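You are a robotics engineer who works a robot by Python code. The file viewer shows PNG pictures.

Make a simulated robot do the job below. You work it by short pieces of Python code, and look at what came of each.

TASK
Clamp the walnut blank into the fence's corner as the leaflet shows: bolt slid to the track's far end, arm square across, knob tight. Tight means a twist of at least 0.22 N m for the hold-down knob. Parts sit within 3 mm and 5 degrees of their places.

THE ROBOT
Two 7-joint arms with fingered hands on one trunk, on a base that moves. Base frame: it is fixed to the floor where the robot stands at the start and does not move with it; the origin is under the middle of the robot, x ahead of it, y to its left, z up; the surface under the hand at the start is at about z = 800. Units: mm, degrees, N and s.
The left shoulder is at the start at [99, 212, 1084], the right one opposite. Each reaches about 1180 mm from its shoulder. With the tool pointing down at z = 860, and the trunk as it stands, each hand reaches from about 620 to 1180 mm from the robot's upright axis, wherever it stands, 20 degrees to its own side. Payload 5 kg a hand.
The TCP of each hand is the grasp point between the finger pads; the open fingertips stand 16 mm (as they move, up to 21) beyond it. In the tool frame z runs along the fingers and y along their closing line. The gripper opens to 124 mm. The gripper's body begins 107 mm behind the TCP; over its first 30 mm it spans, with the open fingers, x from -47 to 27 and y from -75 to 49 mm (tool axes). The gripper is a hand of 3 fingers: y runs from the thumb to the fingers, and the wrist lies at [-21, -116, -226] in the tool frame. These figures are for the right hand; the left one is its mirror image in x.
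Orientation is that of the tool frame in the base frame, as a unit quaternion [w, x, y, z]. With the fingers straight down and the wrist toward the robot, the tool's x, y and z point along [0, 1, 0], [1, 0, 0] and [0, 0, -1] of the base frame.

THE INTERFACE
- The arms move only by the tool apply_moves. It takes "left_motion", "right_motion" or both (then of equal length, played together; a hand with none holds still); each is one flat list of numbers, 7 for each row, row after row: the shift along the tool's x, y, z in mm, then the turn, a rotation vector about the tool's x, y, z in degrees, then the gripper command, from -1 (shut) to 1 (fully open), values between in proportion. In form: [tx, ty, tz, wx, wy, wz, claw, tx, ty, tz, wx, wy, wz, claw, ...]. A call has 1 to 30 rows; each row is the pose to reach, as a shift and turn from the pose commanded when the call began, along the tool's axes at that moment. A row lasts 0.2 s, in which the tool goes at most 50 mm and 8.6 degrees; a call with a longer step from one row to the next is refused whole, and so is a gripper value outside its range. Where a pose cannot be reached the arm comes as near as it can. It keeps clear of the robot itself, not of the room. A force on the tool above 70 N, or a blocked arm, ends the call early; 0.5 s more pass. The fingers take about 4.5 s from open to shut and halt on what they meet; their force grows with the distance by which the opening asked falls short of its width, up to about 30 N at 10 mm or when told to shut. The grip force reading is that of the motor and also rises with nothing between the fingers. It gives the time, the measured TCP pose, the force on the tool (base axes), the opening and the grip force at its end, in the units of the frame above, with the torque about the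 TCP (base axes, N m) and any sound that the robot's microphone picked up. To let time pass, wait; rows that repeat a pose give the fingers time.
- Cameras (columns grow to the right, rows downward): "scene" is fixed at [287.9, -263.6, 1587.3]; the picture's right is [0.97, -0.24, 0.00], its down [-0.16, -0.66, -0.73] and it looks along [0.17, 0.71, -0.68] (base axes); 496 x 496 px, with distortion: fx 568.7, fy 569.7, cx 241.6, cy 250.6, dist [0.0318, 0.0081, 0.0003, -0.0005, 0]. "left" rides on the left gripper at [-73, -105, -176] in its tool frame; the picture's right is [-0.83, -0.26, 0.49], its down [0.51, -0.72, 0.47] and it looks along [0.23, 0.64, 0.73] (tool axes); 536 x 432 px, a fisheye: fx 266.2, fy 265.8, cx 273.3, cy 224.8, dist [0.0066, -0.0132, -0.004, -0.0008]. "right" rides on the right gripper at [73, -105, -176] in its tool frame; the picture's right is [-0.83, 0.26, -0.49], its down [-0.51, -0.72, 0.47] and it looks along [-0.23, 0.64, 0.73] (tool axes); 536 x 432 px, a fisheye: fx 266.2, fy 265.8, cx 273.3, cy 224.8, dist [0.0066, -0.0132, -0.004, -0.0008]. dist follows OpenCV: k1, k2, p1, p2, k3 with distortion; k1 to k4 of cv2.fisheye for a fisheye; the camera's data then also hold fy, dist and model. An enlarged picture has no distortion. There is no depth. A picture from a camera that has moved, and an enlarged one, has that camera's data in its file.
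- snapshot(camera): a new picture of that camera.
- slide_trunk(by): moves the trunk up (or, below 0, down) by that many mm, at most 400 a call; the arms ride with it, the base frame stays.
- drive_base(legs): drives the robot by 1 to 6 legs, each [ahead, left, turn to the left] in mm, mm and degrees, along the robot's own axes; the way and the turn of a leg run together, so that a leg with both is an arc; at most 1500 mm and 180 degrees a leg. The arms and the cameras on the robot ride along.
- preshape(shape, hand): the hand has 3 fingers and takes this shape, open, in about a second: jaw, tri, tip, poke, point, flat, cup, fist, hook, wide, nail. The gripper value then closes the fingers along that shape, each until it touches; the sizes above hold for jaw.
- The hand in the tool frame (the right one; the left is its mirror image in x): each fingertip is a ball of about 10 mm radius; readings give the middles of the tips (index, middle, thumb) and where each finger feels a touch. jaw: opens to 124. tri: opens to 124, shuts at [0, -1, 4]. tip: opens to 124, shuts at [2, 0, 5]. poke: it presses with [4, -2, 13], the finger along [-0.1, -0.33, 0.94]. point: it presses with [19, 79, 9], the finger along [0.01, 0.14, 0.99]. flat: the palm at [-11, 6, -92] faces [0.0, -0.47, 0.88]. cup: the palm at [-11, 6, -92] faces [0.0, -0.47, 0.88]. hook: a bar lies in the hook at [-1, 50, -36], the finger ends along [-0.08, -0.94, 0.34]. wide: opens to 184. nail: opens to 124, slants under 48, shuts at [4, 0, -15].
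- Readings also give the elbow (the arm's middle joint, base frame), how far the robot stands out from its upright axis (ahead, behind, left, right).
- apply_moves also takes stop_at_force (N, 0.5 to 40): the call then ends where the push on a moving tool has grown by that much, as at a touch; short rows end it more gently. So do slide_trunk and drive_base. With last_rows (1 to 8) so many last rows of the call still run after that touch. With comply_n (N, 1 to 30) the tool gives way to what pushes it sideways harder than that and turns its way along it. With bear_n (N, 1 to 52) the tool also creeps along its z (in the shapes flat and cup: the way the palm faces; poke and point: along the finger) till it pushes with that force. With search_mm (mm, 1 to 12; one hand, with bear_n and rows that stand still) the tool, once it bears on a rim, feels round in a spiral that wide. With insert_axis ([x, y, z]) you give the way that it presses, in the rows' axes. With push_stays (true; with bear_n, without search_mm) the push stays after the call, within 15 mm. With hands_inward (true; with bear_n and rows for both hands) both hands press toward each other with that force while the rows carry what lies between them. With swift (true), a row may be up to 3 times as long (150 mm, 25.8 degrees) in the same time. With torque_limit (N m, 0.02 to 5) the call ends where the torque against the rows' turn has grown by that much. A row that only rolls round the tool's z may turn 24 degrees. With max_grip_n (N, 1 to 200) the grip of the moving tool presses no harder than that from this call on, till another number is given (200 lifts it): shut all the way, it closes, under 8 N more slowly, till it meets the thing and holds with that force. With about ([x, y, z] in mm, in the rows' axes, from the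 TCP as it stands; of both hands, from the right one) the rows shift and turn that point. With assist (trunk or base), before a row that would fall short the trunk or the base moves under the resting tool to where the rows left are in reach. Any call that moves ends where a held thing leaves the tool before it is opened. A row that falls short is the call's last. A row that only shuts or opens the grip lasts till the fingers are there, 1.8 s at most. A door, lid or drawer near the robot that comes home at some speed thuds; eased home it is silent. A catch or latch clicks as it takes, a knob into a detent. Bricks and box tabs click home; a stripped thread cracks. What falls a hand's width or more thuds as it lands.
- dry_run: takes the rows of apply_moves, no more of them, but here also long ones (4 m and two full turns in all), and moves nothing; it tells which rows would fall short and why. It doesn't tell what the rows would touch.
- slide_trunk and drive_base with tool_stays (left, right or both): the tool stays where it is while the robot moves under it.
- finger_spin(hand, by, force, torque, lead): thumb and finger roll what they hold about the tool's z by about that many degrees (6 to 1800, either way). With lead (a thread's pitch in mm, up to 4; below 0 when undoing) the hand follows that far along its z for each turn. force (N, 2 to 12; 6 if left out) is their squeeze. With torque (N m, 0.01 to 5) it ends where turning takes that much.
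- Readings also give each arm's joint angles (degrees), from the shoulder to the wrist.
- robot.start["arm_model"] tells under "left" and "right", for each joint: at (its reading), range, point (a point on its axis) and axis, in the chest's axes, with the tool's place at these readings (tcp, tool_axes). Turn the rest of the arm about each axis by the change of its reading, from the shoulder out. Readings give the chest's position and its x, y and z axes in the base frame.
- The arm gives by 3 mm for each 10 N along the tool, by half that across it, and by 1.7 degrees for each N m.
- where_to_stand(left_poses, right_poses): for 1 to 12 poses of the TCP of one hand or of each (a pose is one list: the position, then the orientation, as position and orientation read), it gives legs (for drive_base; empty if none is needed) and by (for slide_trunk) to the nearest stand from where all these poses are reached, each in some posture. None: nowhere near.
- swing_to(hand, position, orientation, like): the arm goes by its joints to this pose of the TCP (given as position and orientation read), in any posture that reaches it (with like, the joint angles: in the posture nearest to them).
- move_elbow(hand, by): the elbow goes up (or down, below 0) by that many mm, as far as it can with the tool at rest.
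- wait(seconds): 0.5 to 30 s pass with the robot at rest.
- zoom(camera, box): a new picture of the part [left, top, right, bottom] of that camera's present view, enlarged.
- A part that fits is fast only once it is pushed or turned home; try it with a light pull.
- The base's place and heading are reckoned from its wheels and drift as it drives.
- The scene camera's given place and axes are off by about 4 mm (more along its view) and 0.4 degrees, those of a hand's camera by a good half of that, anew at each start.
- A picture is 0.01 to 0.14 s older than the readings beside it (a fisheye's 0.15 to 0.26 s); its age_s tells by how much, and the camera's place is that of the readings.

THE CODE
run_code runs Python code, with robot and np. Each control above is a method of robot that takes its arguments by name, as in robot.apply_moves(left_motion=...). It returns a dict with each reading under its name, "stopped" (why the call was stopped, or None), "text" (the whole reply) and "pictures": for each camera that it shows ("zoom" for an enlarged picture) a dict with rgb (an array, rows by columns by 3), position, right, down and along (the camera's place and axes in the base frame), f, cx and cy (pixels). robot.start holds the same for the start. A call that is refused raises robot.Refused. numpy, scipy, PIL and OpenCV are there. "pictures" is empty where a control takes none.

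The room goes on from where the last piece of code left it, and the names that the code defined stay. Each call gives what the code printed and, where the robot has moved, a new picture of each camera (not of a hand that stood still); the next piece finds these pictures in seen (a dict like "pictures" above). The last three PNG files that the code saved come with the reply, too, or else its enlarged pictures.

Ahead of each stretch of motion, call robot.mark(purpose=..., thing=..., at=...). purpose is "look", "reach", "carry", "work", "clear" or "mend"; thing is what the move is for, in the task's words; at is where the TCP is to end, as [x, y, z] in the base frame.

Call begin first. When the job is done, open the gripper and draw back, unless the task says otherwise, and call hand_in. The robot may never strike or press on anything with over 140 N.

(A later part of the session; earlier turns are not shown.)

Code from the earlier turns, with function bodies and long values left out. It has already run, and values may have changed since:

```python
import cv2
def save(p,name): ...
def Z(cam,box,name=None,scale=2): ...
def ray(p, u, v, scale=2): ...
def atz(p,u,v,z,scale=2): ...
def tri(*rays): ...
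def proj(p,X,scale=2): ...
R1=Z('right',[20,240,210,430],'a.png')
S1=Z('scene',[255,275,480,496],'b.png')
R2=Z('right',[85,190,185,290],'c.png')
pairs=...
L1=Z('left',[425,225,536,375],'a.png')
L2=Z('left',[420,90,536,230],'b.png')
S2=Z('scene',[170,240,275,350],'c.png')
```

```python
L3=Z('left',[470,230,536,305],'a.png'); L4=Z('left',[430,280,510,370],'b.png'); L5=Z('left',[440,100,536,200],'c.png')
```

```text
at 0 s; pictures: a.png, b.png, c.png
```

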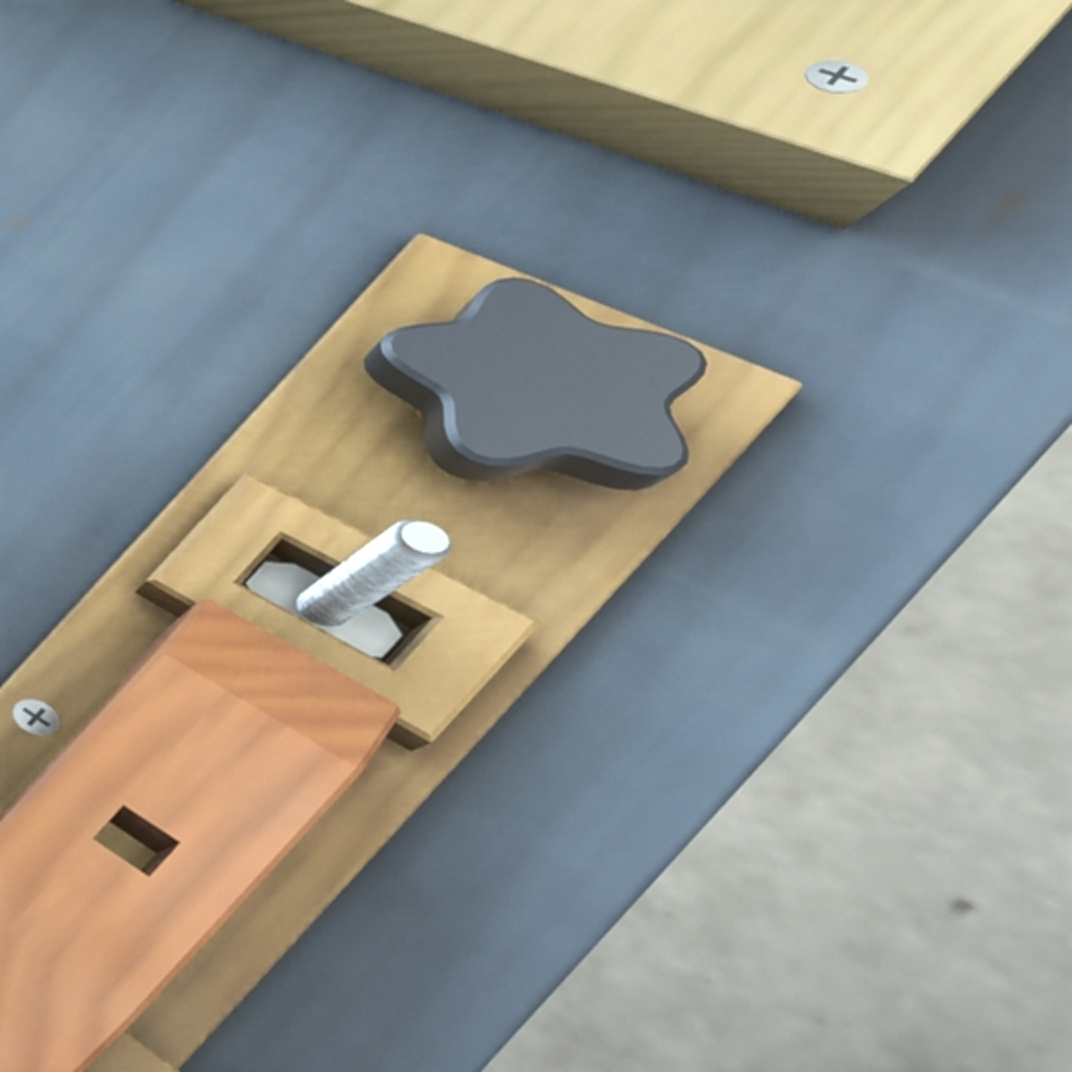

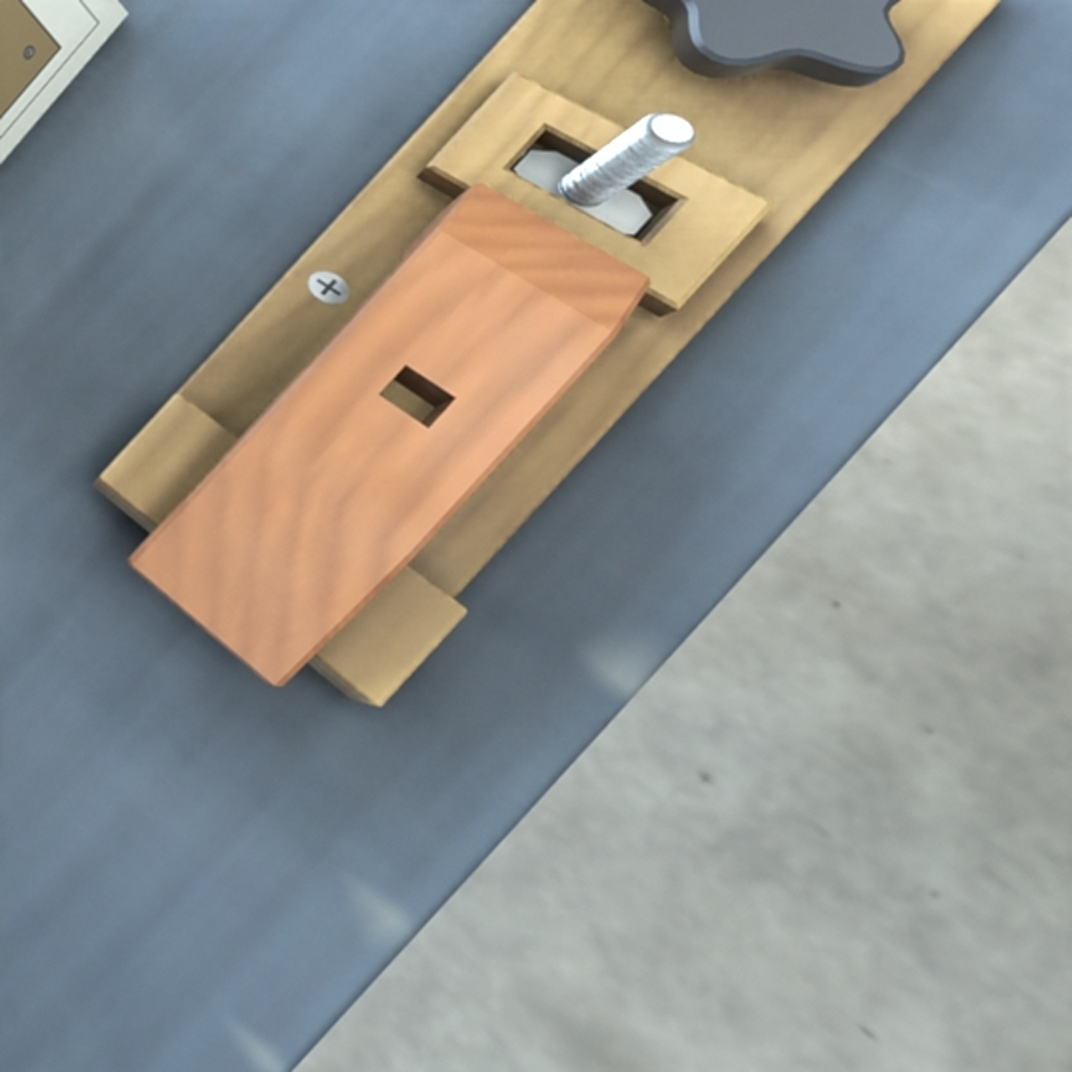

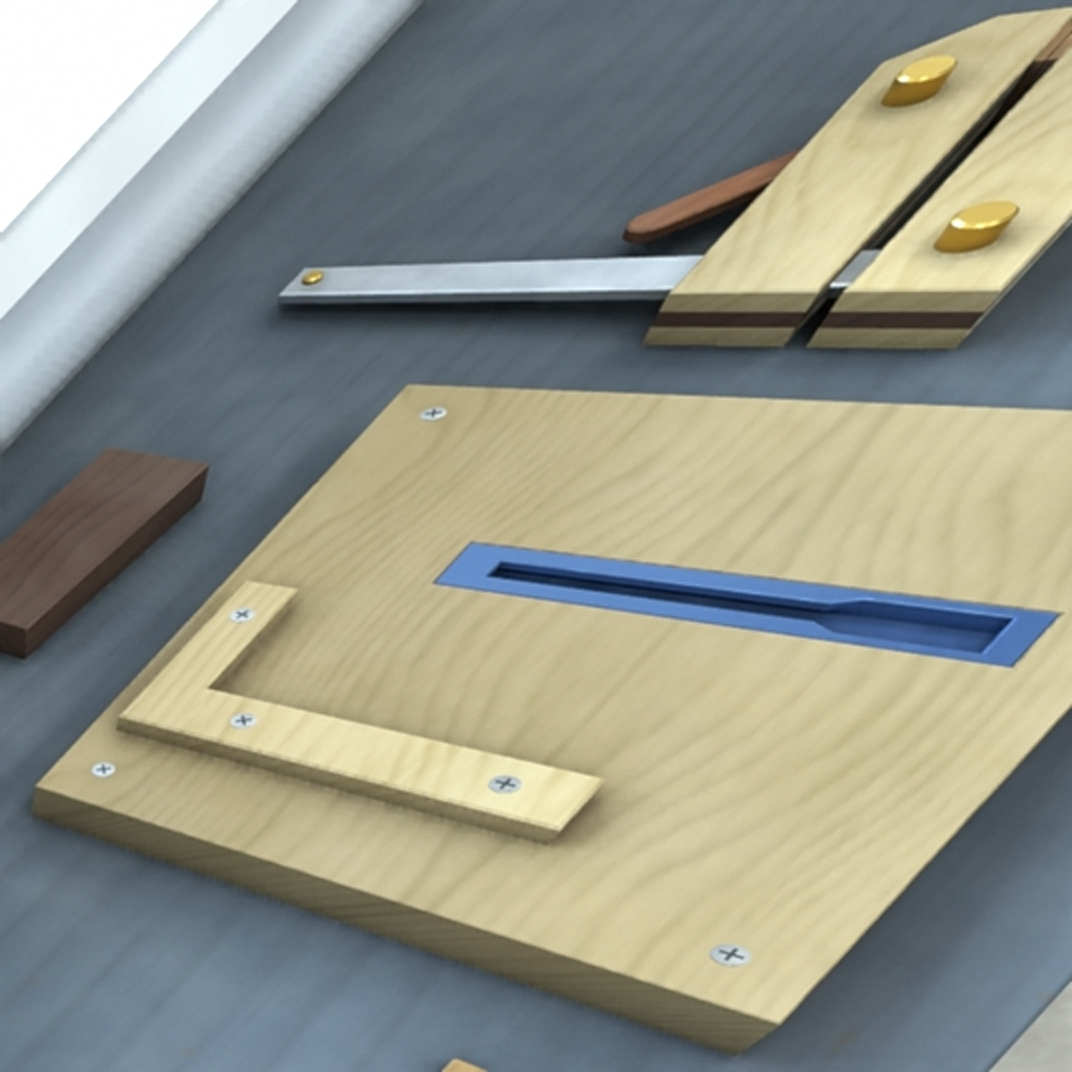

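```python
from scipy.optimize import least_squares
from scipy.spatial.transform import Rotation as Rot
for p in (R1,R2): p['cam']='right'
for p in (S1,S2): p['cam']='scene'
for p in (L1,L2,L3,L4,L5): p['cam']='left'
def Z(cam,box,name=None,scale=2):
    z=robot.zoom(camera=cam,box=[int(round(b)) for b in box]); p=z['pictures']['zoom']; p['cam']=cam
    if name:
        im=cv2.resize(np.asarray(p['rgb']).astype(np.uint8),None,fx=scale,fy=scale,interpolation=cv2.INTER_CUBIC); save(im,name)
    return p
OBS=[]
def add(p,**kw):
    for k,uv in kw.items(): OBS.append((p,k,np.array(uv,float)))
for k,(a,b) in pairs.items(): add(R1,**{k:a}); add(S1,**{k:b})
add(L5,scrFL=(103,769),scrFR=(432,413),scrNL=(731,954),f1=(243,720),f2=(505,784),f3=(242,614),fin=(210,688),tFL=(434,583),tFR=(472,542),tNL=(1013,666),tNR=(1061,613),bFL=(35,787),bNL=(780,1023),bNLb=(737,1053),kNR=(209,465),kFR=(108,449),kNL=(25,628),kNLb=(23,657),bFR=(408,384))
add(L2,scrNR=(989,771),scrNL=(752,1030),bNR=(1061,753),kFL=(342,849))
add(R1,bFR=(942,94),trFR=(216,403),trNR=(86,601))
add(R2,kNL=(268,483),kNLb=(271,529),kFL=(373,281),kFR=(960,448),kNR=(903,636),kNRb=(886,672),f3=(248,868),scrFR=(1043,946))
add(S1,kNL=(722,194),kNLb=(711,227),kFL=(815,148),bNLb=(23,405))
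add(L3,scrNL=(837,76),bNL=(913,180),bNLb=(845,228),trFR=(419,234),trNR=(802,384),btop=(424,538),hFR=(124,805),hNR=(180,842),hNL=(149,876),hFL=(93,837),pFR=(281,533),pNR=(440,617),pNL=(388,665),pFL=(236,581),aFR=(204,600),aNR=(398,708),atF=(166,655),atN=(356,765))
add(L4,btop=(671,130),hFR=(407,366),hNR=(455,398),hNL=(428,427),hFL=(379,394),aFR=(478,184),aNR=(650,279),aFL=(130,562),aNL=(279,687),atF=(443,231),atN=(608,330))
add(S2,btop=(519,387),hFR=(343,215),hNR=(305,234),hNL=(281,209),hFL=(320,191),pFR=(602,553),pNR=(489,613),pNL=(451,566),pFL=(561,510),aNR=(398,457),aFL=(206,43),aNL=(82,98),atF=(472,290),atN=(346,346),trFR=(922,843),trNR=(669,984))
CAMS=['scene','left','right']
CAL={c:np.zeros(6) for c in CAMS}
def campose(p,cal=None):
    e=(cal or CAL)[p['cam']]
    Rc=np.array([p['right'],p['down'],p['along']],float).T
    return np.array(p['position'],float)+Rc@e[:3], Rc@Rot.from_rotvec(np.radians(e[3:])).as_matrix()
def ray(p,u,v,scale=2,cal=None):
    o,Rc=campose(p,cal); u=(u+0.5)/scale-0.5; v=(v+0.5)/scale-0.5
    d=Rc@np.array([(u-p['cx'])/p['f'],(v-p['cy'])/p['f'],1]); return o,d/np.linalg.norm(d)
def proj(p,X,scale=2):
    o,Rc=campose(p); d=Rc.T@(np.array(X,float)-o)
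    return (np.array([p['cx']+p['f']*d[0]/d[2],p['cy']+p['f']*d[1]/d[2]])+0.5)*scale-0.5
LEVEL=[['scrFL','scrFR','scrNL','scrNR'],['tFL','tFR','tNL','tNR'],['f1','f2','f3'],['kNL','kNR','kFL','kFR'],['bFL','bNL','bNR','bFR']]
def bundle(verbose=True):
    global PT
    names=sorted({k for _,k,_ in OBS}); names=[n for n in names if len({tuple(np.round(p['position'])) for p,k,_ in OBS if k==n})>1]
    X0=np.array([tri(*[ray(p,*uv) for p,k,uv in OBS if k==n])[0] for n in names]); idx={n:i for i,n in enumerate(names)}
    ob=[o for o in OBS if o[1] in idx]
    views=sorted({(p['cam'],)+tuple(np.round(p['position'])) for p,_,_ in ob if p['cam']!='scene'}); vi={v:i for i,v in enumerate(views)}
    nv=len(views)
    pics={id(p):p for p,_,_ in ob}
    grp={i:[(idx[k],uv) for p,k,uv in ob if id(p)==i] for i in pics}
    def res(x):
        cal={c:x[6*i:6*i+6] for i,c in enumerate(CAMS)}; V=x[18:18+6*nv].reshape(-1,6); X=x[18+6*nv:].reshape(-1,3); r=[]
        for i,p in pics.items():
            cl=dict(cal)
            if p['cam']!='scene': cl[p['cam']]=cal[p['cam']]+V[vi[(p['cam'],)+tuple(np.round(p['position']))]]
            o,Rc=campose(p,cl); ii=[a for a,_ in grp[i]]; uv=(np.array([b for _,b in grp[i]])+0.5)/2-0.5
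            d=np.c_[(uv[:,0]-p['cx'])/p['f'],(uv[:,1]-p['cy'])/p['f'],np.ones(len(ii))]@Rc.T; d/=np.linalg.norm(d,axis=1)[:,None]
            r.append((np.cross(X[ii]-o,d)/0.3).ravel())
        r.append(cal['scene']/[3,3,5,.3,.3,.3]); r.append(cal['left']/[1.6,1.6,2.5,.18,.18,.18]); r.append(cal['right']/[1.6,1.6,2.5,.18,.18,.18])
        r.append((V/[.25,.25,.25,.04,.04,.04]).ravel())
        for g in LEVEL:
            z=np.array([X[idx[n],2] for n in g if n in idx]); r.append((z-z.mean())/0.15)
        return np.concatenate(r)
    s=least_squares(res,np.r_[np.concatenate([CAL[c] for c in CAMS]),np.zeros(6*nv),X0.ravel()],loss='soft_l1',f_scale=2)
    for i,c in enumerate(CAMS): CAL[c]=s.x[6*i:6*i+6]
    PT={n:s.x[18+6*nv:].reshape(-1,3)[i] for n,i in idx.items()}
    print('cost',s.cost,len(ob),CAL); print(s.x[18:18+6*nv].reshape(-1,6))
    if verbose:
        for n in names: print(n,PT[n],[round(float(np.linalg.norm(np.cross(PT[n]-ray(p,*uv)[0],ray(p,*uv)[1]))),1) for p,k,uv in ob if k==n])
bundle()
```

```text
cost 47.61204747197821 110 {'scene': array([ 0.12, -0.47,  2.21, -0.03,  0.07, -0.22]), 'left': array([ 0.25,  0.07,  1.25, -0.18,  0.07,  0.05]), 'right': array([ 0.36,  0.03, -1.45, -0.08, -0.16,  0.06])}
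[[ 0.01  0.    0.01 -0.01  0.    0.  ]
 [ 0.01  0.   -0.01 -0.   -0.01  0.  ]]
aFL [386.83 551.59 836.54] [0.2, 0.2]
aNL [357.94 540.27 836.96] [0.0, 0.1]
aNR [402.53 423.2  836.85] [0.1, 0.1, 0.2]
atF [423.9  451.96 850.43] [0.2, 0.1, 0.2]
atN [396.3  441.75 851.24] [0.3, 0.3, 0.1]
bFL [658.87 353.27 822.86] [0.3, 0.2, 0.2]
bFR [751.01 109.76 822.95] [0.3, 0.1]
bNL [453.58 274.95 822.91] [0.1, 0.2, 0.3, 0.1]
bNLb [453.74 275.05 800.6 ] [0.5, 0.1, 0.3]
bNR [545.85  32.43 822.97] [0.2, 0.2, 0.5]
btop [424.36 408.78 866.32] [0.1, 0.1, 0.1]
f1 [630.81 287.02 833.99] [0.1, 0.1, 0.3]
f2 [555.96 258.51 833.93] [0.2, 0.0, 0.2]
f3 [677.63 247.94 833.98] [0.4, 0.2, 0.4, 0.3]
fin [653.92 281.61 832.72] [0.4, 0.1, 0.4]
hFL [399.89 486.44 850.98] [0.2, 0.1, 0.2]
hFR [402.92 478.03 851.43] [0.2, 0.0, 0.0]
hNL [391.24 483.21 850.88] [0.1, 0.2, 0.2]
hNR [394.49 474.79 851.06] [0.2, 0.1, 0.1]
kFL [791.39 307.12 820.31] [1.5, 0.5, 0.5]
kFR [822.55 191.63 820.26] [0.2, 0.2]
kNL [744.58 294.1  820.35] [0.8, 0.3, 0.2]
kNLb [744.15 294.   800.57] [0.8, 0.6, 0.2]
kNR [775.4  178.7  820.27] [0.2, 0.3]
pFL [434.52 419.82 816.66] [0.2, 0.2]
pFR [439.7  406.15 817.24] [0.3, 0.3]
pNL [410.35 410.76 816.14] [0.2, 0.1]
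pNR [414.91 396.74 816.37] [0.0, 0.0]
scrFL [648.66 330.25 823.88] [0.2, 0.4, 0.4]
scrFR [728.12 120.69 823.88] [0.3, 0.0, 0.4, 0.5]
scrNL [476.61 264.88 823.87] [0.0, 0.1, 0.3, 0.0, 0.1]
scrNR [556.03  55.35 823.82] [0.1, 0.2, 0.2]
tFL [650.73 191.55 823.44] [0.1, 0.3, 0.1]
tFR [659.08 169.56 823.45] [0.4, 0.1, 0.3]
tNL [520.1  142.02 823.4 ] [0.2, 0.1, 0.1]
tNR [528.45 119.8  823.41] [0.1, 0.1, 0.1]
trFR [485.74 330.41 804.09] [0.5, 0.1, 0.4]
trNR [430.19 309.28 804.36] [0.3, 0.1, 0.2]
at 0 s; pictures: none, as the robot has not moved
```

```python
def Rdown(yaw):
    a=np.radians(yaw); y=np.array([np.cos(a),np.sin(a),0]); z=np.array([0,0,-1.]); return np.array([np.cross(y,z),y,z]).T
def quat(R):
    q=Rot.from_matrix(R).as_quat(); return [float(q[3]),float(q[0]),float(q[1]),float(q[2])]
def Rq(q): return Rot.from_quat([q[1],q[2],q[3],q[0]]).as_matrix()
def pose(p,yaw): return [float(a) for a in p]+quat(Rdown(yaw))
P={'A':pose((783.5,243,816),15),'B':pose((615,215,839),110.8),'B2':pose((615,215,839),-69.2),'C':pose((424,409,835),20.8),'C2':pose((424,409,835),110.8),'D':pose((540,137,845),20.8),'D2':pose((540,137,845),110.8),'E':pose((397,481,845),20.8),'F':pose((640,175,865),20.8),'Fh':pose((640,175,930),20.8),'G':pose((445,352,830),20.8),'G2':pose((445,352,830),80),'H':pose((640,175,900),80)}
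for k,v in P.items():
    for h in ('left','right'):
        try:
            r=robot.where_to_stand(**{h+'_poses':[v]}); print(k,h,r['text'].replace('\n',' | '))
        except Exception as e: print(k,h,e)
```

```text
A left legs: [] | by: 0.0
A right legs: [] | by: 0.0
B left legs: [] | by: 100.0
B right legs: [] | by: 0.0
B2 left legs: [] | by: 0.0
B2 right legs: [] | by: 0.0
C left legs: [] | by: 200.0
C right legs: [] | by: 0.0
C2 left legs: [] | by: 0.0
C2 right legs: [] | by: 0.0
D left legs: [] | by: 100.0
D right legs: [] | by: 0.0
D2 left legs: [] | by: 0.0
D2 right legs: [] | by: 0.0
E left legs: [[0.0, -75.0, 0.0]] | by: 0.0
E right legs: [[-75.0, 0.0, 0.0]] | by: 0.0
F left legs: [] | by: 0.0
F right legs: [] | by: 0.0
Fh left legs: [] | by: 0.0
Fh right legs: [] | by: 0.0
G left legs: [] | by: 200.0
G right legs: [] | by: 0.0
G2 left legs: [[-75.0, 0.0, 0.0]] | by: 0.0
G2 right legs: [] | by: 0.0
H left legs: [] | by: 100.0
H right legs: [] | by: 0.0
at 0 s; pictures: scene
```

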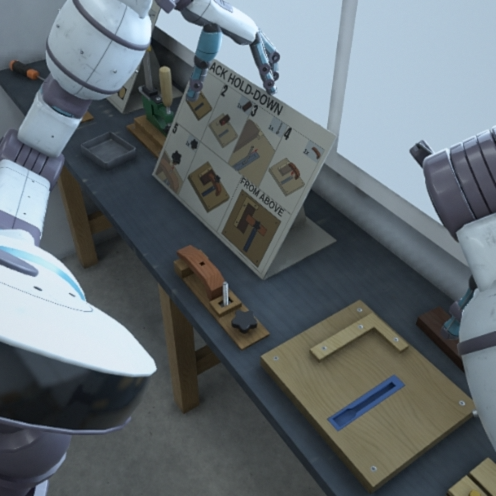

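```python
AM=robot.start['arm_model']; ST=dict(robot.start)
def chest(st=None):
    st=st or ST
    return np.array(st['chest position'],float),np.array(st['chest axes'],float).T
def rod(a,t):
    K=np.array([[0,-a[2],a[1]],[a[2],0,-a[0]],[-a[1],a[0],0]]); return np.eye(3)+np.sin(t)*K+(1-np.cos(t))*K@K
def fk(h,q,ch=None,jac=False):
    m=AM[h]; c,Rc=ch or chest(); R=Rc.copy(); t=c.copy(); pts=[];ax=[]
    for i in range(7):
        a=np.array(m['axis'][i]); a=a/np.linalg.norm(a); p=np.array(m['point'][i])
        pts.append(R@p+t); ax.append(R@a)
        Ri=rod(a,np.radians(q[i]-m['at'][i])); t=t+R@(p-Ri@p); R=R@Ri
    P=R@np.array(m['tcp'])+t; RT=R@np.array(m['tool_axes']).T
    if jac:
        J=np.array([np.r_[np.cross(ax[i],P-pts[i]),ax[i]*300] for i in range(7)]).T
        return P,RT,pts,J
    return P,RT,pts
def ik(h,p,R,q0,ch=None,n=80):
    rg=np.array(AM[h]['range']); q=np.array(q0,float); mid=rg.mean(1); half=(rg[:,1]-rg[:,0])/2
    for it in range(n):
        P,RT,pts,J=fk(h,q,ch,True)
        e=np.r_[np.array(p)-P,Rot.from_matrix(R@RT.T).as_rotvec()*300]
        Jp=J.T@np.linalg.inv(J@J.T+100*np.eye(6))
        g=-np.sign(q-mid)*np.exp(-(half-np.abs(q-mid))/15)*0.5*(it<n-8)
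        dq=Jp@e+(np.eye(7)-Jp@J)@g
        dq*=min(1,0.25/np.abs(dq).max()); q=np.clip(q+np.degrees(dq),rg[:,0],rg[:,1])
    return q,np.linalg.norm(e),(half-np.abs(q-mid)).min(),pts[3]
print(fk('right',ST['right_joint angles'])[:2])
T={'A':((783.5,243,816),15),'B':((615,215,839),110.8),'C':((424,409,835),20.8),'C1':((424,409,835),65),'C2':((424,409,835),110.8),'D':((540,137,845),20.8),'D1':((540,137,845),65),'D2':((540,137,845),110.8),'E':((397,481,845),20.8),'Eh':((397,481,920),20.8),'F':((640,175,865),20.8),'Fh':((640,175,930),20.8),'G':((445,352,830),20.8),'G2':((445,352,830),80),'H':((640,175,900),80),'H2':((640,175,900),20)}
for h in ('right','left'):
  for sh in [(0,0,0),(-150,0,0)]:
    c,Rc=chest(); print(h,sh)
    for k,(p,y) in T.items():
        q,e,m,el=ik(h,p,Rdown(y),ST[h+'_joint angles'],(c+np.array(sh),Rc)); print('  ',k,q.round(0),round(e,1),round(m,1),el.round(0))
S3=Z('scene',[140,40,350,290],'a.png');L6=Z('left',[300,100,470,290],'b.png')
```

```text
(array([ 688.88,   75.93, 1082.63]), array([[-0.,  1.,  0.],
       [ 1.,  0., -0.],
       [-0.,  0., -1.]]))
right (0, 0, 0)
   A [121.   7. -89.  89.  50. -76.  71.] 0.0 30.4 [ 576. -239. 1042.]
   B [116.  16. -80.  97. 101. -67. -34.] 0.0 38.9 [ 562. -310. 1004.]
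   C [132. -18. -96. 107.  58. -91. 106.] 0.0 5.1 [ 541.  -32. 1128.]
   C1 [121.  -8. -89. 110.  55. -71.  57.] 0.0 15.3 [ 566. -113. 1038.]
   C2 [118.  -6. -86. 100.  86. -59.  -6.] 0.0 16.8 [ 566. -125. 1017.]
   D [131.  21. -96. 131.  53. -85.  93.] 0.0 12.8 [ 558. -349. 1115.]
   D1 [115.  29. -81. 127.  64. -67.  34.] 0.0 16.8 [ 527. -415. 1007.]
   D2 [114.  27. -78. 114.  99. -67. -27.] 0.0 29.8 [ 534. -395.  997.]
   E [132. -23. -94.  97.  58. -92. 104.] 50.6 0.0 [ 524.    7. 1123.]
   Eh [143. -23. -90.  97.  68. -90. 104.] 39.4 0.0 [ 508.    7. 1205.]
   F [128.  18. -91. 116.  55. -81.  80.] 0.0 27.8 [ 564. -328. 1099.]
   Fh [133.  18. -88. 115.  62. -83.  79.] 0.0 28.5 [ 561. -328. 1142.]
   G [133. -11. -97. 114.  57. -90. 107.] 0.0 12.2 [ 560.  -88. 1132.]
   G2 [117.   1. -87. 113.  63. -65.  35.] 0.0 24.3 [ 573. -188. 1012.]
   H [119.  23. -76. 107.  85. -65.   3.] 0.0 37.2 [ 551. -367. 1033.]
   H2 [131.  18. -90. 116.  59. -82.  80.] 0.0 28.1 [ 563. -327. 1125.]
right (-150, 0, 0)
   A [119.  -1. -83.  60.  53. -67.  50.] 0.0 22.3 [ 424. -171. 1029.]
   B [118.   8. -79.  69. 108. -73. -54.] 0.0 31.3 [ 424. -247. 1022.]
   C [127. -11. -93.  95.  53. -84.  89.] 0.0 11.9 [ 412.  -85. 1089.]
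   C1 [119.  -4. -86.  95.  62. -64.  37.] 0.0 19.3 [ 421. -146. 1027.]
   C2 [118.  -6. -84.  81.  98. -62. -28.] 0.0 17.1 [ 417. -128. 1024.]
   D [124.  23. -89. 113.  53. -78.  73.] 0.0 31.1 [ 403. -366. 1064.]
   D1 [114.  27. -77. 106.  73. -64.  14.] 0.0 37.5 [ 384. -396.  999.]
   D2 [116.  21. -78.  91. 106. -72. -46.] 0.0 43.4 [ 402. -355. 1011.]
   E [127. -20. -92.  86.  54. -85.  88.] 0.0 2.8 [ 386.  -14. 1090.]
   Eh [136. -20. -90.  86.  62. -85.  87.] 0.0 3.0 [ 380.  -15. 1158.]
   F [123.  16. -85.  95.  55. -75.  61.] 0.0 39.1 [ 418. -311. 1060.]
   Fh [128.  16. -84.  94.  61. -77.  60.] 0.0 37.9 [ 419. -309. 1102.]
   G [127.  -4. -94. 101.  53. -83.  88.] 0.0 19.0 [ 424. -144. 1087.]
   G2 [117.   3. -84.  96.  73. -61.  13.] 0.0 26.4 [ 423. -206. 1009.]
   H [120.  16. -75.  82.  92. -66. -18.] 0.0 39.4 [ 416. -315. 1040.]
   H2 [126.  16. -85.  95.  58. -76.  61.] 0.0 38.6 [ 419. -309. 1085.]
left (0, 0, 0)
   A [-32. 129.  57. 113.  57. -63.  88.] 0.0 17.9 [ 408.  563. 1187.]
   B [-19. 147.  45. 116. 108. -93. 172.] 33.3 0.0 [ 457.  450. 1296.]
   C [-21.  64.  60. 144.  51. -84.  61.] 112.1 0.0 [-46. 654. 970.]
   C1 [ -20.   86.   52.  144.   54. -111.  121.] 97.6 0.0 [ 110.  690. 1065.]
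   C2 [ 10. 126.  10. 144.  91. -90. 172.] 19.3 0.0 [ 256.  595. 1324.]
   D [-27. 135.  59. 144.  59. -88. 123.] 21.8 0.0 [ 427.  530. 1229.]
   D1 [ -28.  147.   62.  136.   85. -101.  163.] 0.0 0.3 [ 483.  447. 1247.]
   D2 [-15. 147.  46. 125. 116. -85. 172.] 87.6 0.0 [ 440.  450. 1322.]
   E [-23.  54.  69. 144.  58. -81.  45.] 62.1 0.0 [-117.  615.  943.]
   Eh [-26.  59.  84. 144.  70. -87.  47.] 51.0 0.0 [-91. 639. 979.]
   F [-25. 130.  58. 134.  60. -80. 108.] 0.0 10.3 [ 399.  556. 1228.]
   Fh [-18. 130.  60. 133.  69. -81. 104.] 0.0 11.1 [ 378.  558. 1263.]
   G [-16.  76.  49. 144.  47. -87.  76.] 134.4 0.0 [  42.  681. 1010.]
   G2 [ -1. 121.  25. 144.  75. -95. 160.] 63.2 0.0 [ 283.  611. 1274.]
   H [ -22.  146.   58.  120.   93. -101.  157.] 0.0 1.0 [ 460.  453. 1288.]
   H2 [-21. 130.  59. 134.  65. -80. 105.] 0.0 10.5 [ 386.  559. 1246.]
left (-150, 0, 0)
   A [-41. 139.  65.  87.  64. -58.  73.] 0.0 7.5 [ 328.  497. 1154.]
   B [ -35.  147.   60.   91.   98. -106.  166.] 39.3 0.0 [ 350.  445. 1203.]
   C [ 23.  89.  10. 138.  52. -76.  73.] 0.0 6.4 [ -16.  689. 1077.]
   C1 [  0. 117.  23. 135.  65. -86. 131.] 0.0 9.0 [ 112.  630. 1252.]
   C2 [ -6. 130.  26. 123.  94. -92. 166.] 0.0 6.1 [ 190.  566. 1299.]
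   D [-32. 136.  63. 126.  59. -80. 107.] 0.0 10.8 [ 297.  519. 1204.]
   D1 [ -33.  147.   64.  116.   78. -100.  145.] 4.9 0.0 [ 347.  444. 1217.]
   D2 [ -32.  147.   60.  102.  105. -104.  172.] 65.2 0.0 [ 343.  445. 1226.]
   E [ -7.  76.  47. 136.  54. -79.  56.] 0.0 8.4 [ -96.  681. 1000.]
   Eh [ -8.  79.  58. 135.  63. -84.  55.] 0.0 9.0 [ -80.  686. 1026.]
   F [-33. 136.  65. 112.  62. -74.  94.] 0.0 10.9 [ 298.  519. 1199.]
   Fh [-28. 136.  67. 111.  67. -77.  90.] 0.0 11.2 [ 286.  520. 1228.]
   G [ -1. 107.  27. 138.  52. -69.  91.] 0.0 6.2 [  68.  664. 1187.]
   G2 [-13. 127.  37. 130.  77. -93. 149.] 0.0 14.2 [ 202.  578. 1262.]
   H [ -32.  147.   66.   97.   84. -104.  140.] 35.3 0.0 [ 344.  444. 1224.]
   H2 [-31. 136.  66. 111.  65. -75.  91.] 0.0 11.3 [ 291.  521. 1214.]
at 0 s; pictures: a.png, b.png
```

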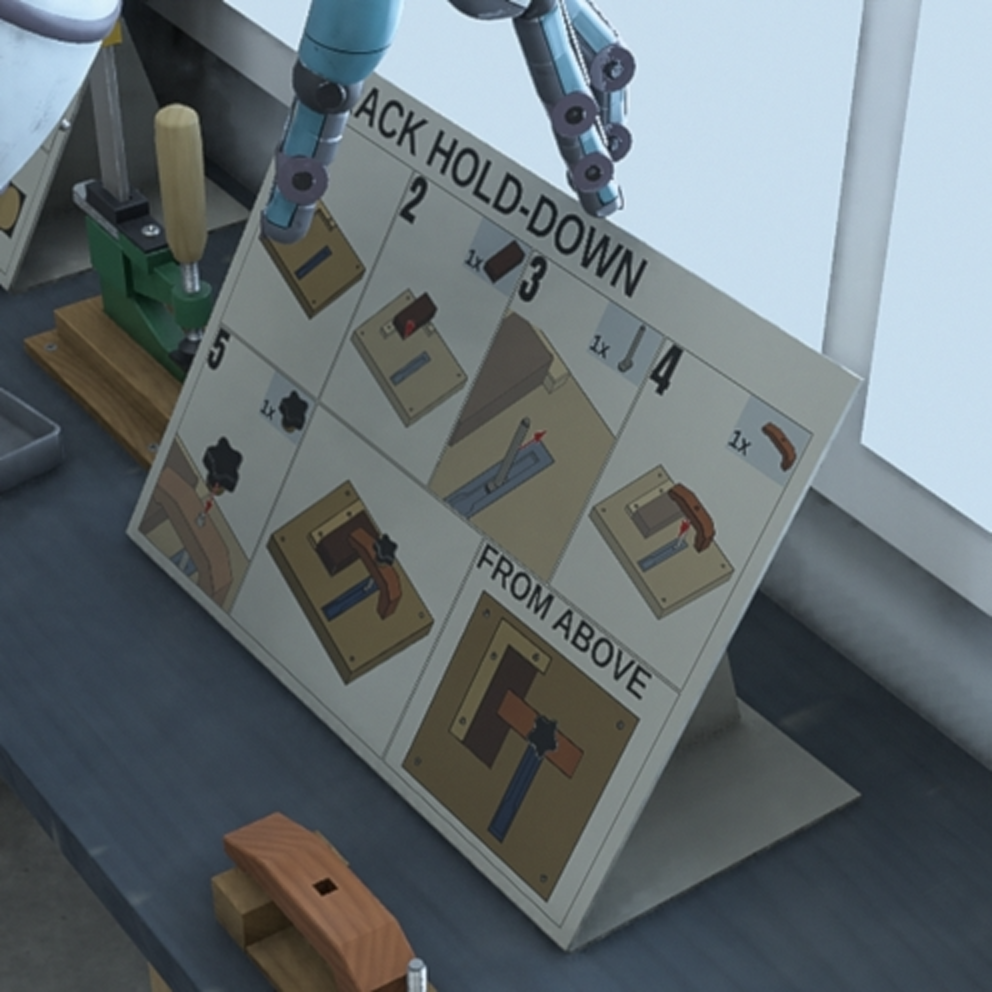

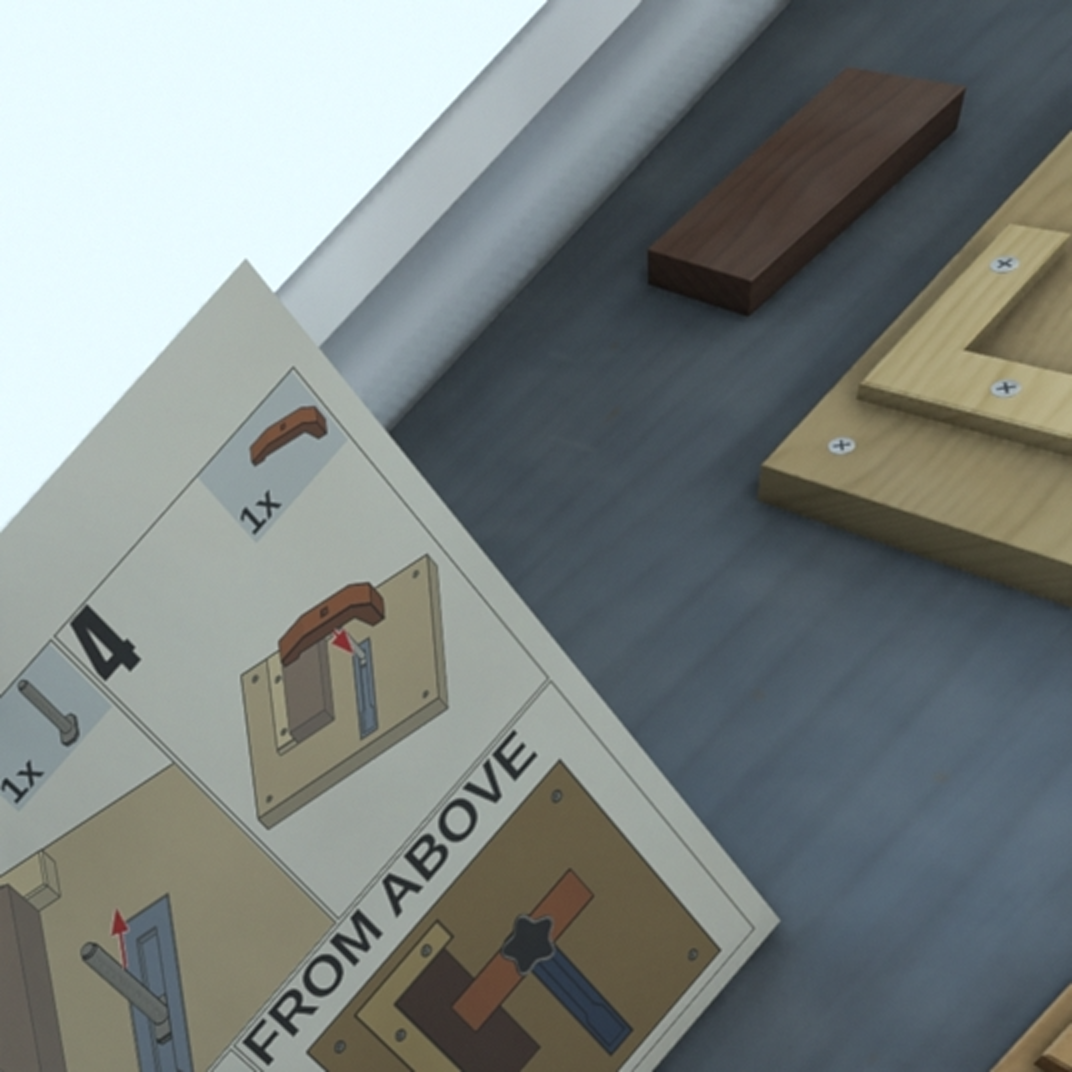

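```python
print('leaf TR',*tri(ray(S3,861,379),ray(L6,246,260)),'BR',*tri(ray(S3,568,948),ray(L6,780,920)),'BL',atz(S3,127,535,801))
def chat(x,y,hd,dz=0):
    c,Rc=chest(robot.start); Rz=Rot.from_euler('z',hd,degrees=True).as_matrix(); return Rz@c+[x,y,dz],Rz@Rc
keys=['A','B','C','C2','D','D2','E','Eh','F','Fh','G','G2','H','H2']
for s in [(0,0,20),(0,0,30),(-50,0,20),(-50,50,20),(-80,0,25),(-80,40,21),(-40,100,20),(-100,100,10)]:
    out=[]
    for k in keys:
        p,y=T[k]; q,e,m,el=ik('right',p,Rdown(y),ST['right_joint angles'],chat(*s),n=40); out.append(f"{k}:{m:.0f}"+('!' if e>1 else ''))
    print(s,' '.join(out))
p=robot.start['pictures']['scene']; p['cam']='scene'
print('leg',atz(p,187,408,0,1),atz(p,88,265,0,1))
Z('right',[330,300,536,432],'a.png');Z('right',[255,130,400,260],'b.png');Z('right',[210,290,330,400],'c.png');
```

```text
leaf TR [ 645.93  516.3  1064.33] [0.18, 0.18] BR [507.98 458.67 805.54] [0.48, 0.48] BL [346.16 848.07 801.  ]
(0, 0, 20) A:33 B:33 C:23 C2:32 D:1 D2:18 E:16 Eh:17 F:16 Fh:16 G:19 G2:19 H:25 H2:16
(0, 0, 30) A:32 B:27 C:21 C2:25 D:0! D2:12 E:22 Eh:21 F:10 Fh:11 G:14 G2:13 H:19 H2:10
(-50, 0, 20) A:36 B:41 C:25 C2:36 D:7 D2:24 E:19 Eh:20 F:22 Fh:22 G:22 G2:23 H:32 H2:22
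(-50, 50, 20) A:36 B:37 C:22 C2:30 D:3 D2:22 E:24 Eh:23 F:18 Fh:19 G:16 G2:18 H:29 H2:18
(-80, 0, 25) A:36 B:42 C:25 C2:36 D:7 D2:26 E:25 Eh:24 F:23 Fh:23 G:21 G2:23 H:33 H2:23
(-80, 40, 21) A:37 B:42 C:25 C2:34 D:7 D2:26 E:25 Eh:24 F:22 Fh:23 G:19 G2:21 H:33 H2:22
(-40, 100, 20) A:36 B:33 C:15 C2:23 D:0! D2:19 E:23 Eh:22 F:13 Fh:14 G:9 G2:12 H:25 H2:14
(-100, 100, 10) A:41 B:40 C:25 C2:37 D:12 D2:33 E:22 Eh:23 F:27 Fh:28 G:20 G2:24 H:40 H2:28
leg [355.03 714.02   0.  ] [  81.47 1436.66    0.  ]
at 0 s; pictures: a.png, b.png, c.png
```

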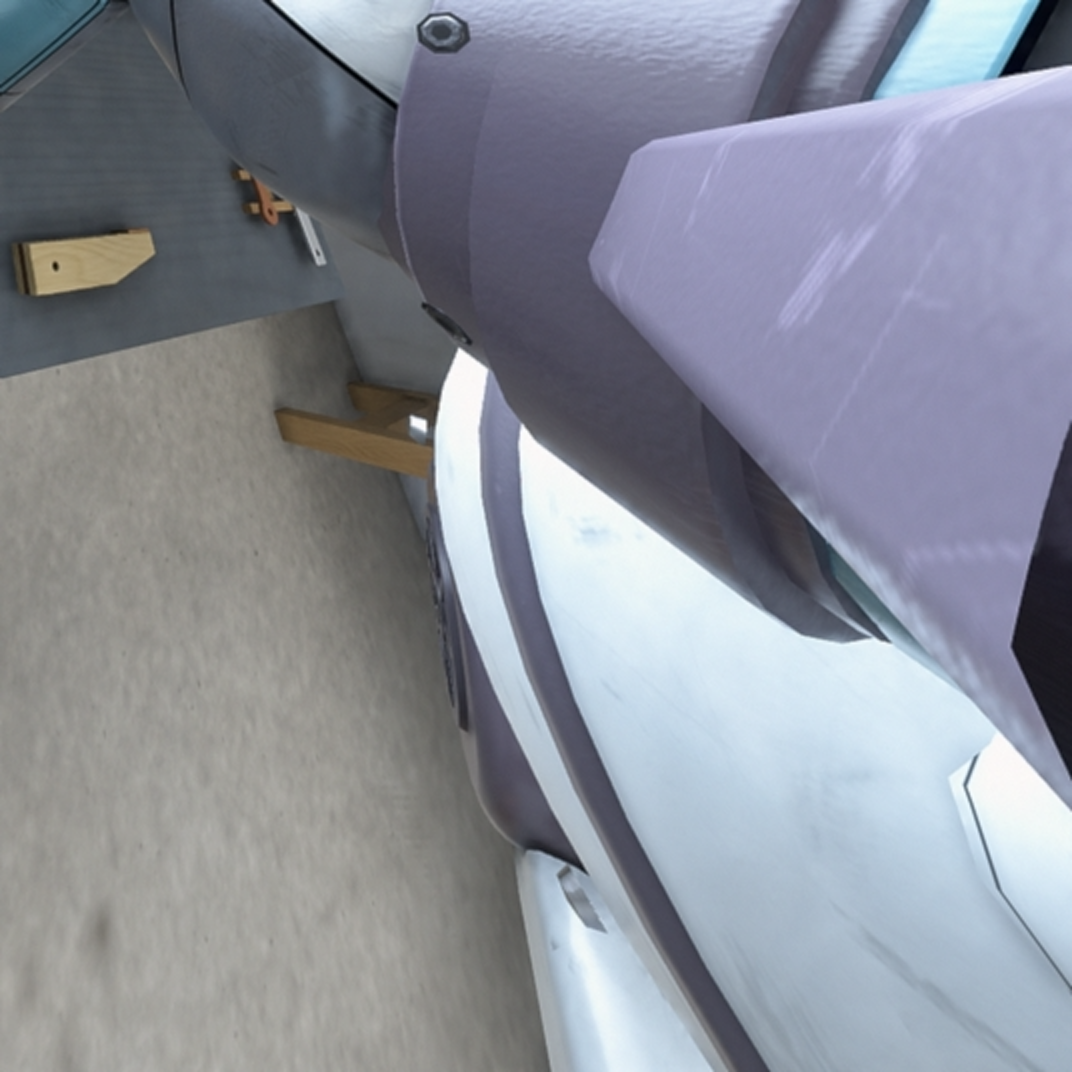

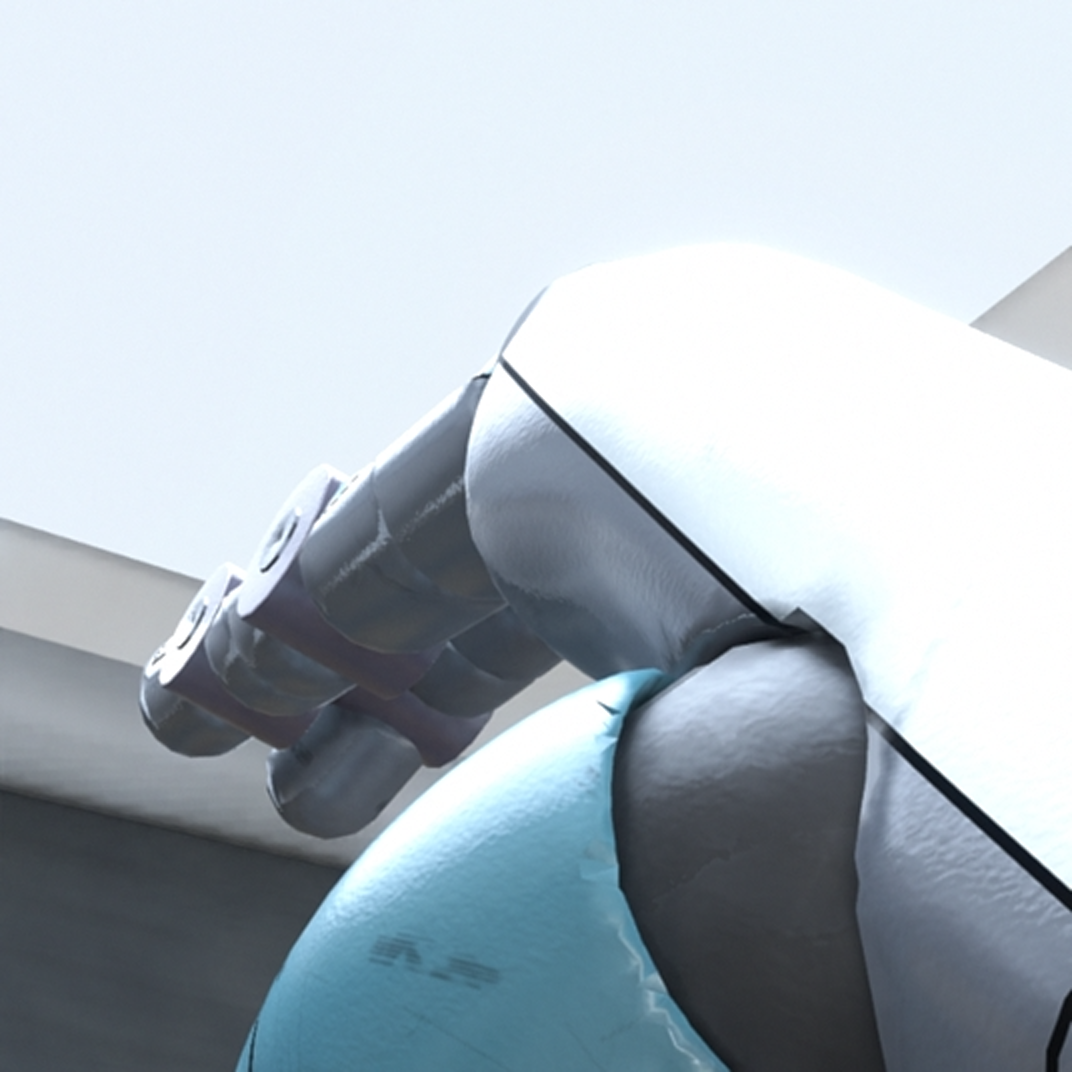

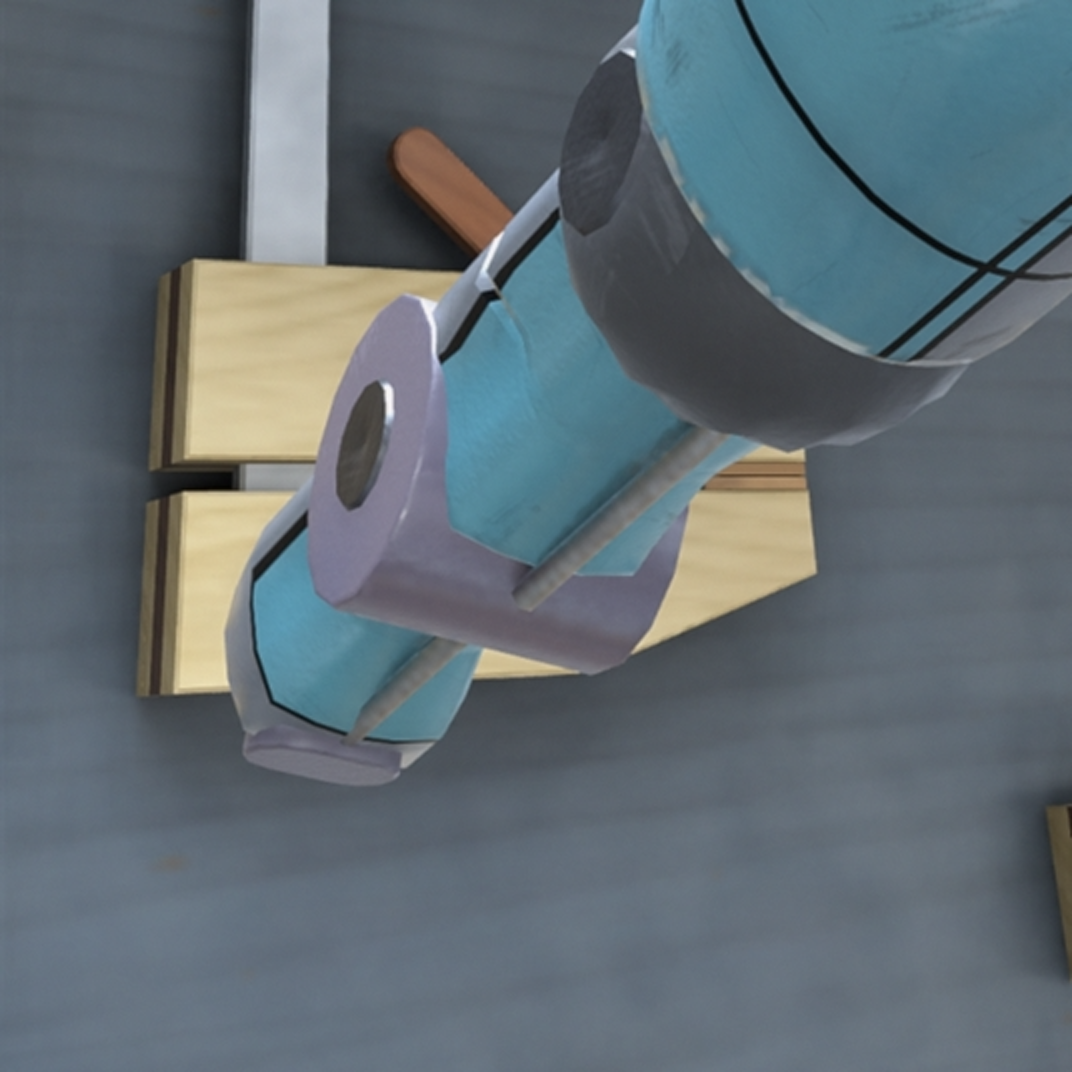

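```python
from scipy.interpolate import PchipInterpolator
TH=20.8
def UV(X,th=None):
    a=np.radians(TH if th is None else th); return np.array([X[0]*np.cos(a)+X[1]*np.sin(a),-X[0]*np.sin(a)+X[1]*np.cos(a),X[2]])
def XY(u,v,z,th=None):
    a=np.radians(TH if th is None else th); return np.array([u*np.cos(a)-v*np.sin(a),u*np.sin(a)+v*np.cos(a),z])
print('back edge',UV(atz(R2,0,38,800.5)),UV(atz(R2,1071,290,800.5)),UV(atz(L6,395,428,800.5)),UV(atz(L6,785,0,800.5)))
for k in PT: print(k,UV(PT[k]),end='; ')
GRIP={'right':124.,'left':124.}
def cur(h='right'): return np.array(ST[h+'_position'],float),Rq(ST[h+'_orientation'])
def claw(o): return float(np.clip(o/62-1,-1,1))
def plan(pts,R=None,op=None,v=36,w=7,h='right',rspan=(0,1),blend=30,ostart=0.0,nmin=2):
    """smooth path through pts (corners rounded), eased; rows relative to the present pose"""
    p0,R0=cur(h); P=[p0]+[np.array(p,float) for p in pts]; path=[P[0]]
    for i in range(1,len(P)-1):
        a,b,c=P[i-1],P[i],P[i+1]; la,lc=np.linalg.norm(b-a),np.linalg.norm(c-b)
        s=b+(a-b)/la*min(blend,la/2); e=b+(c-b)/lc*min(blend,lc/2)
        path+=[(1-t)**2*s+2*t*(1-t)*b+t*t*e for t in np.linspace(0,1,12)]
    path.append(P[-1]); path=np.array(path); s=np.r_[0,np.cumsum(np.linalg.norm(np.diff(path,axis=0),axis=1)+1e-9)]
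    rv=np.zeros(3) if R is None else np.degrees(Rot.from_matrix(R0.T@R).as_rotvec())
    o0=GRIP[h]; o1=o0 if op is None else op
    for n in range(nmin,31):
        t=np.arange(1,n+1)/n; sp=np.minimum(1,np.minimum(t-0.5/n,1-t+0.5/n)/0.25); f=np.cumsum(sp)/sp.sum()
        X=np.array([np.interp(f*s[-1],s,path[:,k]) for k in range(3)]).T
        fr=np.clip((f-rspan[0])/(rspan[1]-rspan[0]),0,1)
        if np.diff(np.r_[0,f]).max()*s[-1]<=v and np.diff(np.r_[0,fr]).max()*np.linalg.norm(rv)<=w: break
    return [list(R0.T@(X[i]-p0))+list(rv*fr[i])+[claw(o1 if f[i]>=ostart else o0)] for i in range(n)]
def show(r,h='right'):
    ST.update({k:v for k,v in r.items() if k!='pictures'})
    p,R=cur(h); yaw=np.degrees(np.arctan2(R[1,1],R[0,1]))
    print('t',r.get('time_s'),'stopped:',r['stopped'],'| pos',p,'uv',UV(p),'yaw %.2f'%yaw,'tilt uv',np.degrees(UV(R[:,2])[:2]))
    print('  F(uv)',UV(r[h+'_force']),'T(uv)',UV(r[h+'_torque']),'open',r[h+'_opening'],'grip',r[h+'_grip_force'],'tips',r.get(h+'_fingertips'))
    known=('left_','time_s','right_position','right_orientation','right_force:','right_torque','right_opening','right_grip_force','right_fingertips','chest axes','stands out','trunk travel','right_elbow','right_shape')
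    print('  ',' | '.join(l for l in r['text'].split('\n') if not l.startswith(known)))
def run(rows,h='right',**kw):
    r=robot.apply_moves(**{h+'_motion':[float(x) for row in rows for x in row]},**kw); GRIP[h]=(rows[-1][6]+1)*62; show(r,h); return r
def dry(rows,h='right'):
    print(robot.dry_run(**{h+'_motion':[float(x) for row in rows for x in row]})['text'])
KC=np.mean([PT[k] for k in ('kNL','kNR','kFL','kFR')],0); print(KC)
rows=plan([[KC[0],KC[1],930],[KC[0],KC[1],875]],Rdown(15.1),76,blend=60); print(len(rows)); dry(rows)
```

```text
back edge [900.44  86.72 800.5 ] [ 899.69 -135.14  800.5 ] [899.02 123.43 800.5 ] [ 902.6  -177.46  800.5 ]
aFL [557.49 378.27 836.54]; aNL [526.46 377.95 836.96]; aNR [526.58 252.68 836.85]; atF [556.77 271.97 850.43]; atN [527.34 272.23 851.24]; bFL [741.37  96.28 822.86]; bFR [ 741.04 -164.08  822.95]; bNL [521.65  95.97 822.91]; bNLb [521.84  96.   800.6 ]; bNR [ 521.79 -163.52  822.97]; btop [541.87 231.45 866.32]; f1 [691.62  44.31 833.99]; f2 [611.52  44.24 833.93]; f3 [721.51  -8.85 833.98]; fin [711.3   31.04 832.72]; hFL [546.56 312.74 850.98]; hFR [546.41 303.8  851.43]; hNL [537.33 312.78 850.88]; hNR [537.38 303.77 851.06]; kFL [848.87   6.08 820.31]; kFR [ 836.98 -112.95  820.26]; kNL [800.5   10.53 820.35]; kNLb [800.05  10.59 800.57]; kNR [ 788.32 -108.3   820.27]; pFL [555.28 238.16 816.66]; pFR [555.27 223.54 817.24]; pNL [529.47 238.27 816.14]; pNR [528.75 223.55 816.37]; scrFL [723.66  78.39 823.88]; scrFR [ 723.52 -145.74  823.88]; scrNL [539.61  78.37 823.87]; scrNR [ 539.45 -145.71  823.82]; tFL [676.34 -52.01 823.44]; tFR [676.34 -75.53 823.45]; tNL [536.64 -51.93 823.4 ]; tNR [536.55 -75.66 823.41]; trFR [571.41 136.39 804.09]; trNR [511.99 136.36 804.36]; [783.48 242.89 820.3 ]
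11
every row is in reach
right fingertips at the last pose, as now bent (base frame): [[850.0, 270.0, 871.0], [858.0, 246.0, 870.0], [714.0, 224.0, 873.0]]
at 0 s; pictures: scene
```

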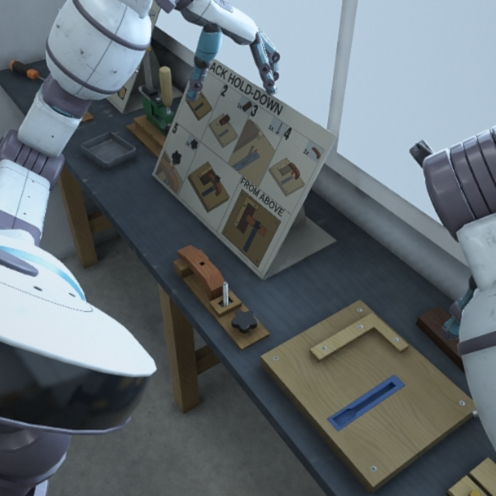

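```python
S4=Z('scene',[310,130,470,320],'a.png');R3=Z('right',[0,100,200,260],'b.png');L7=Z('left',[340,0,500,170],'c.png')
```

```text
at 0 s; pictures: a.png, b.png, c.png
```

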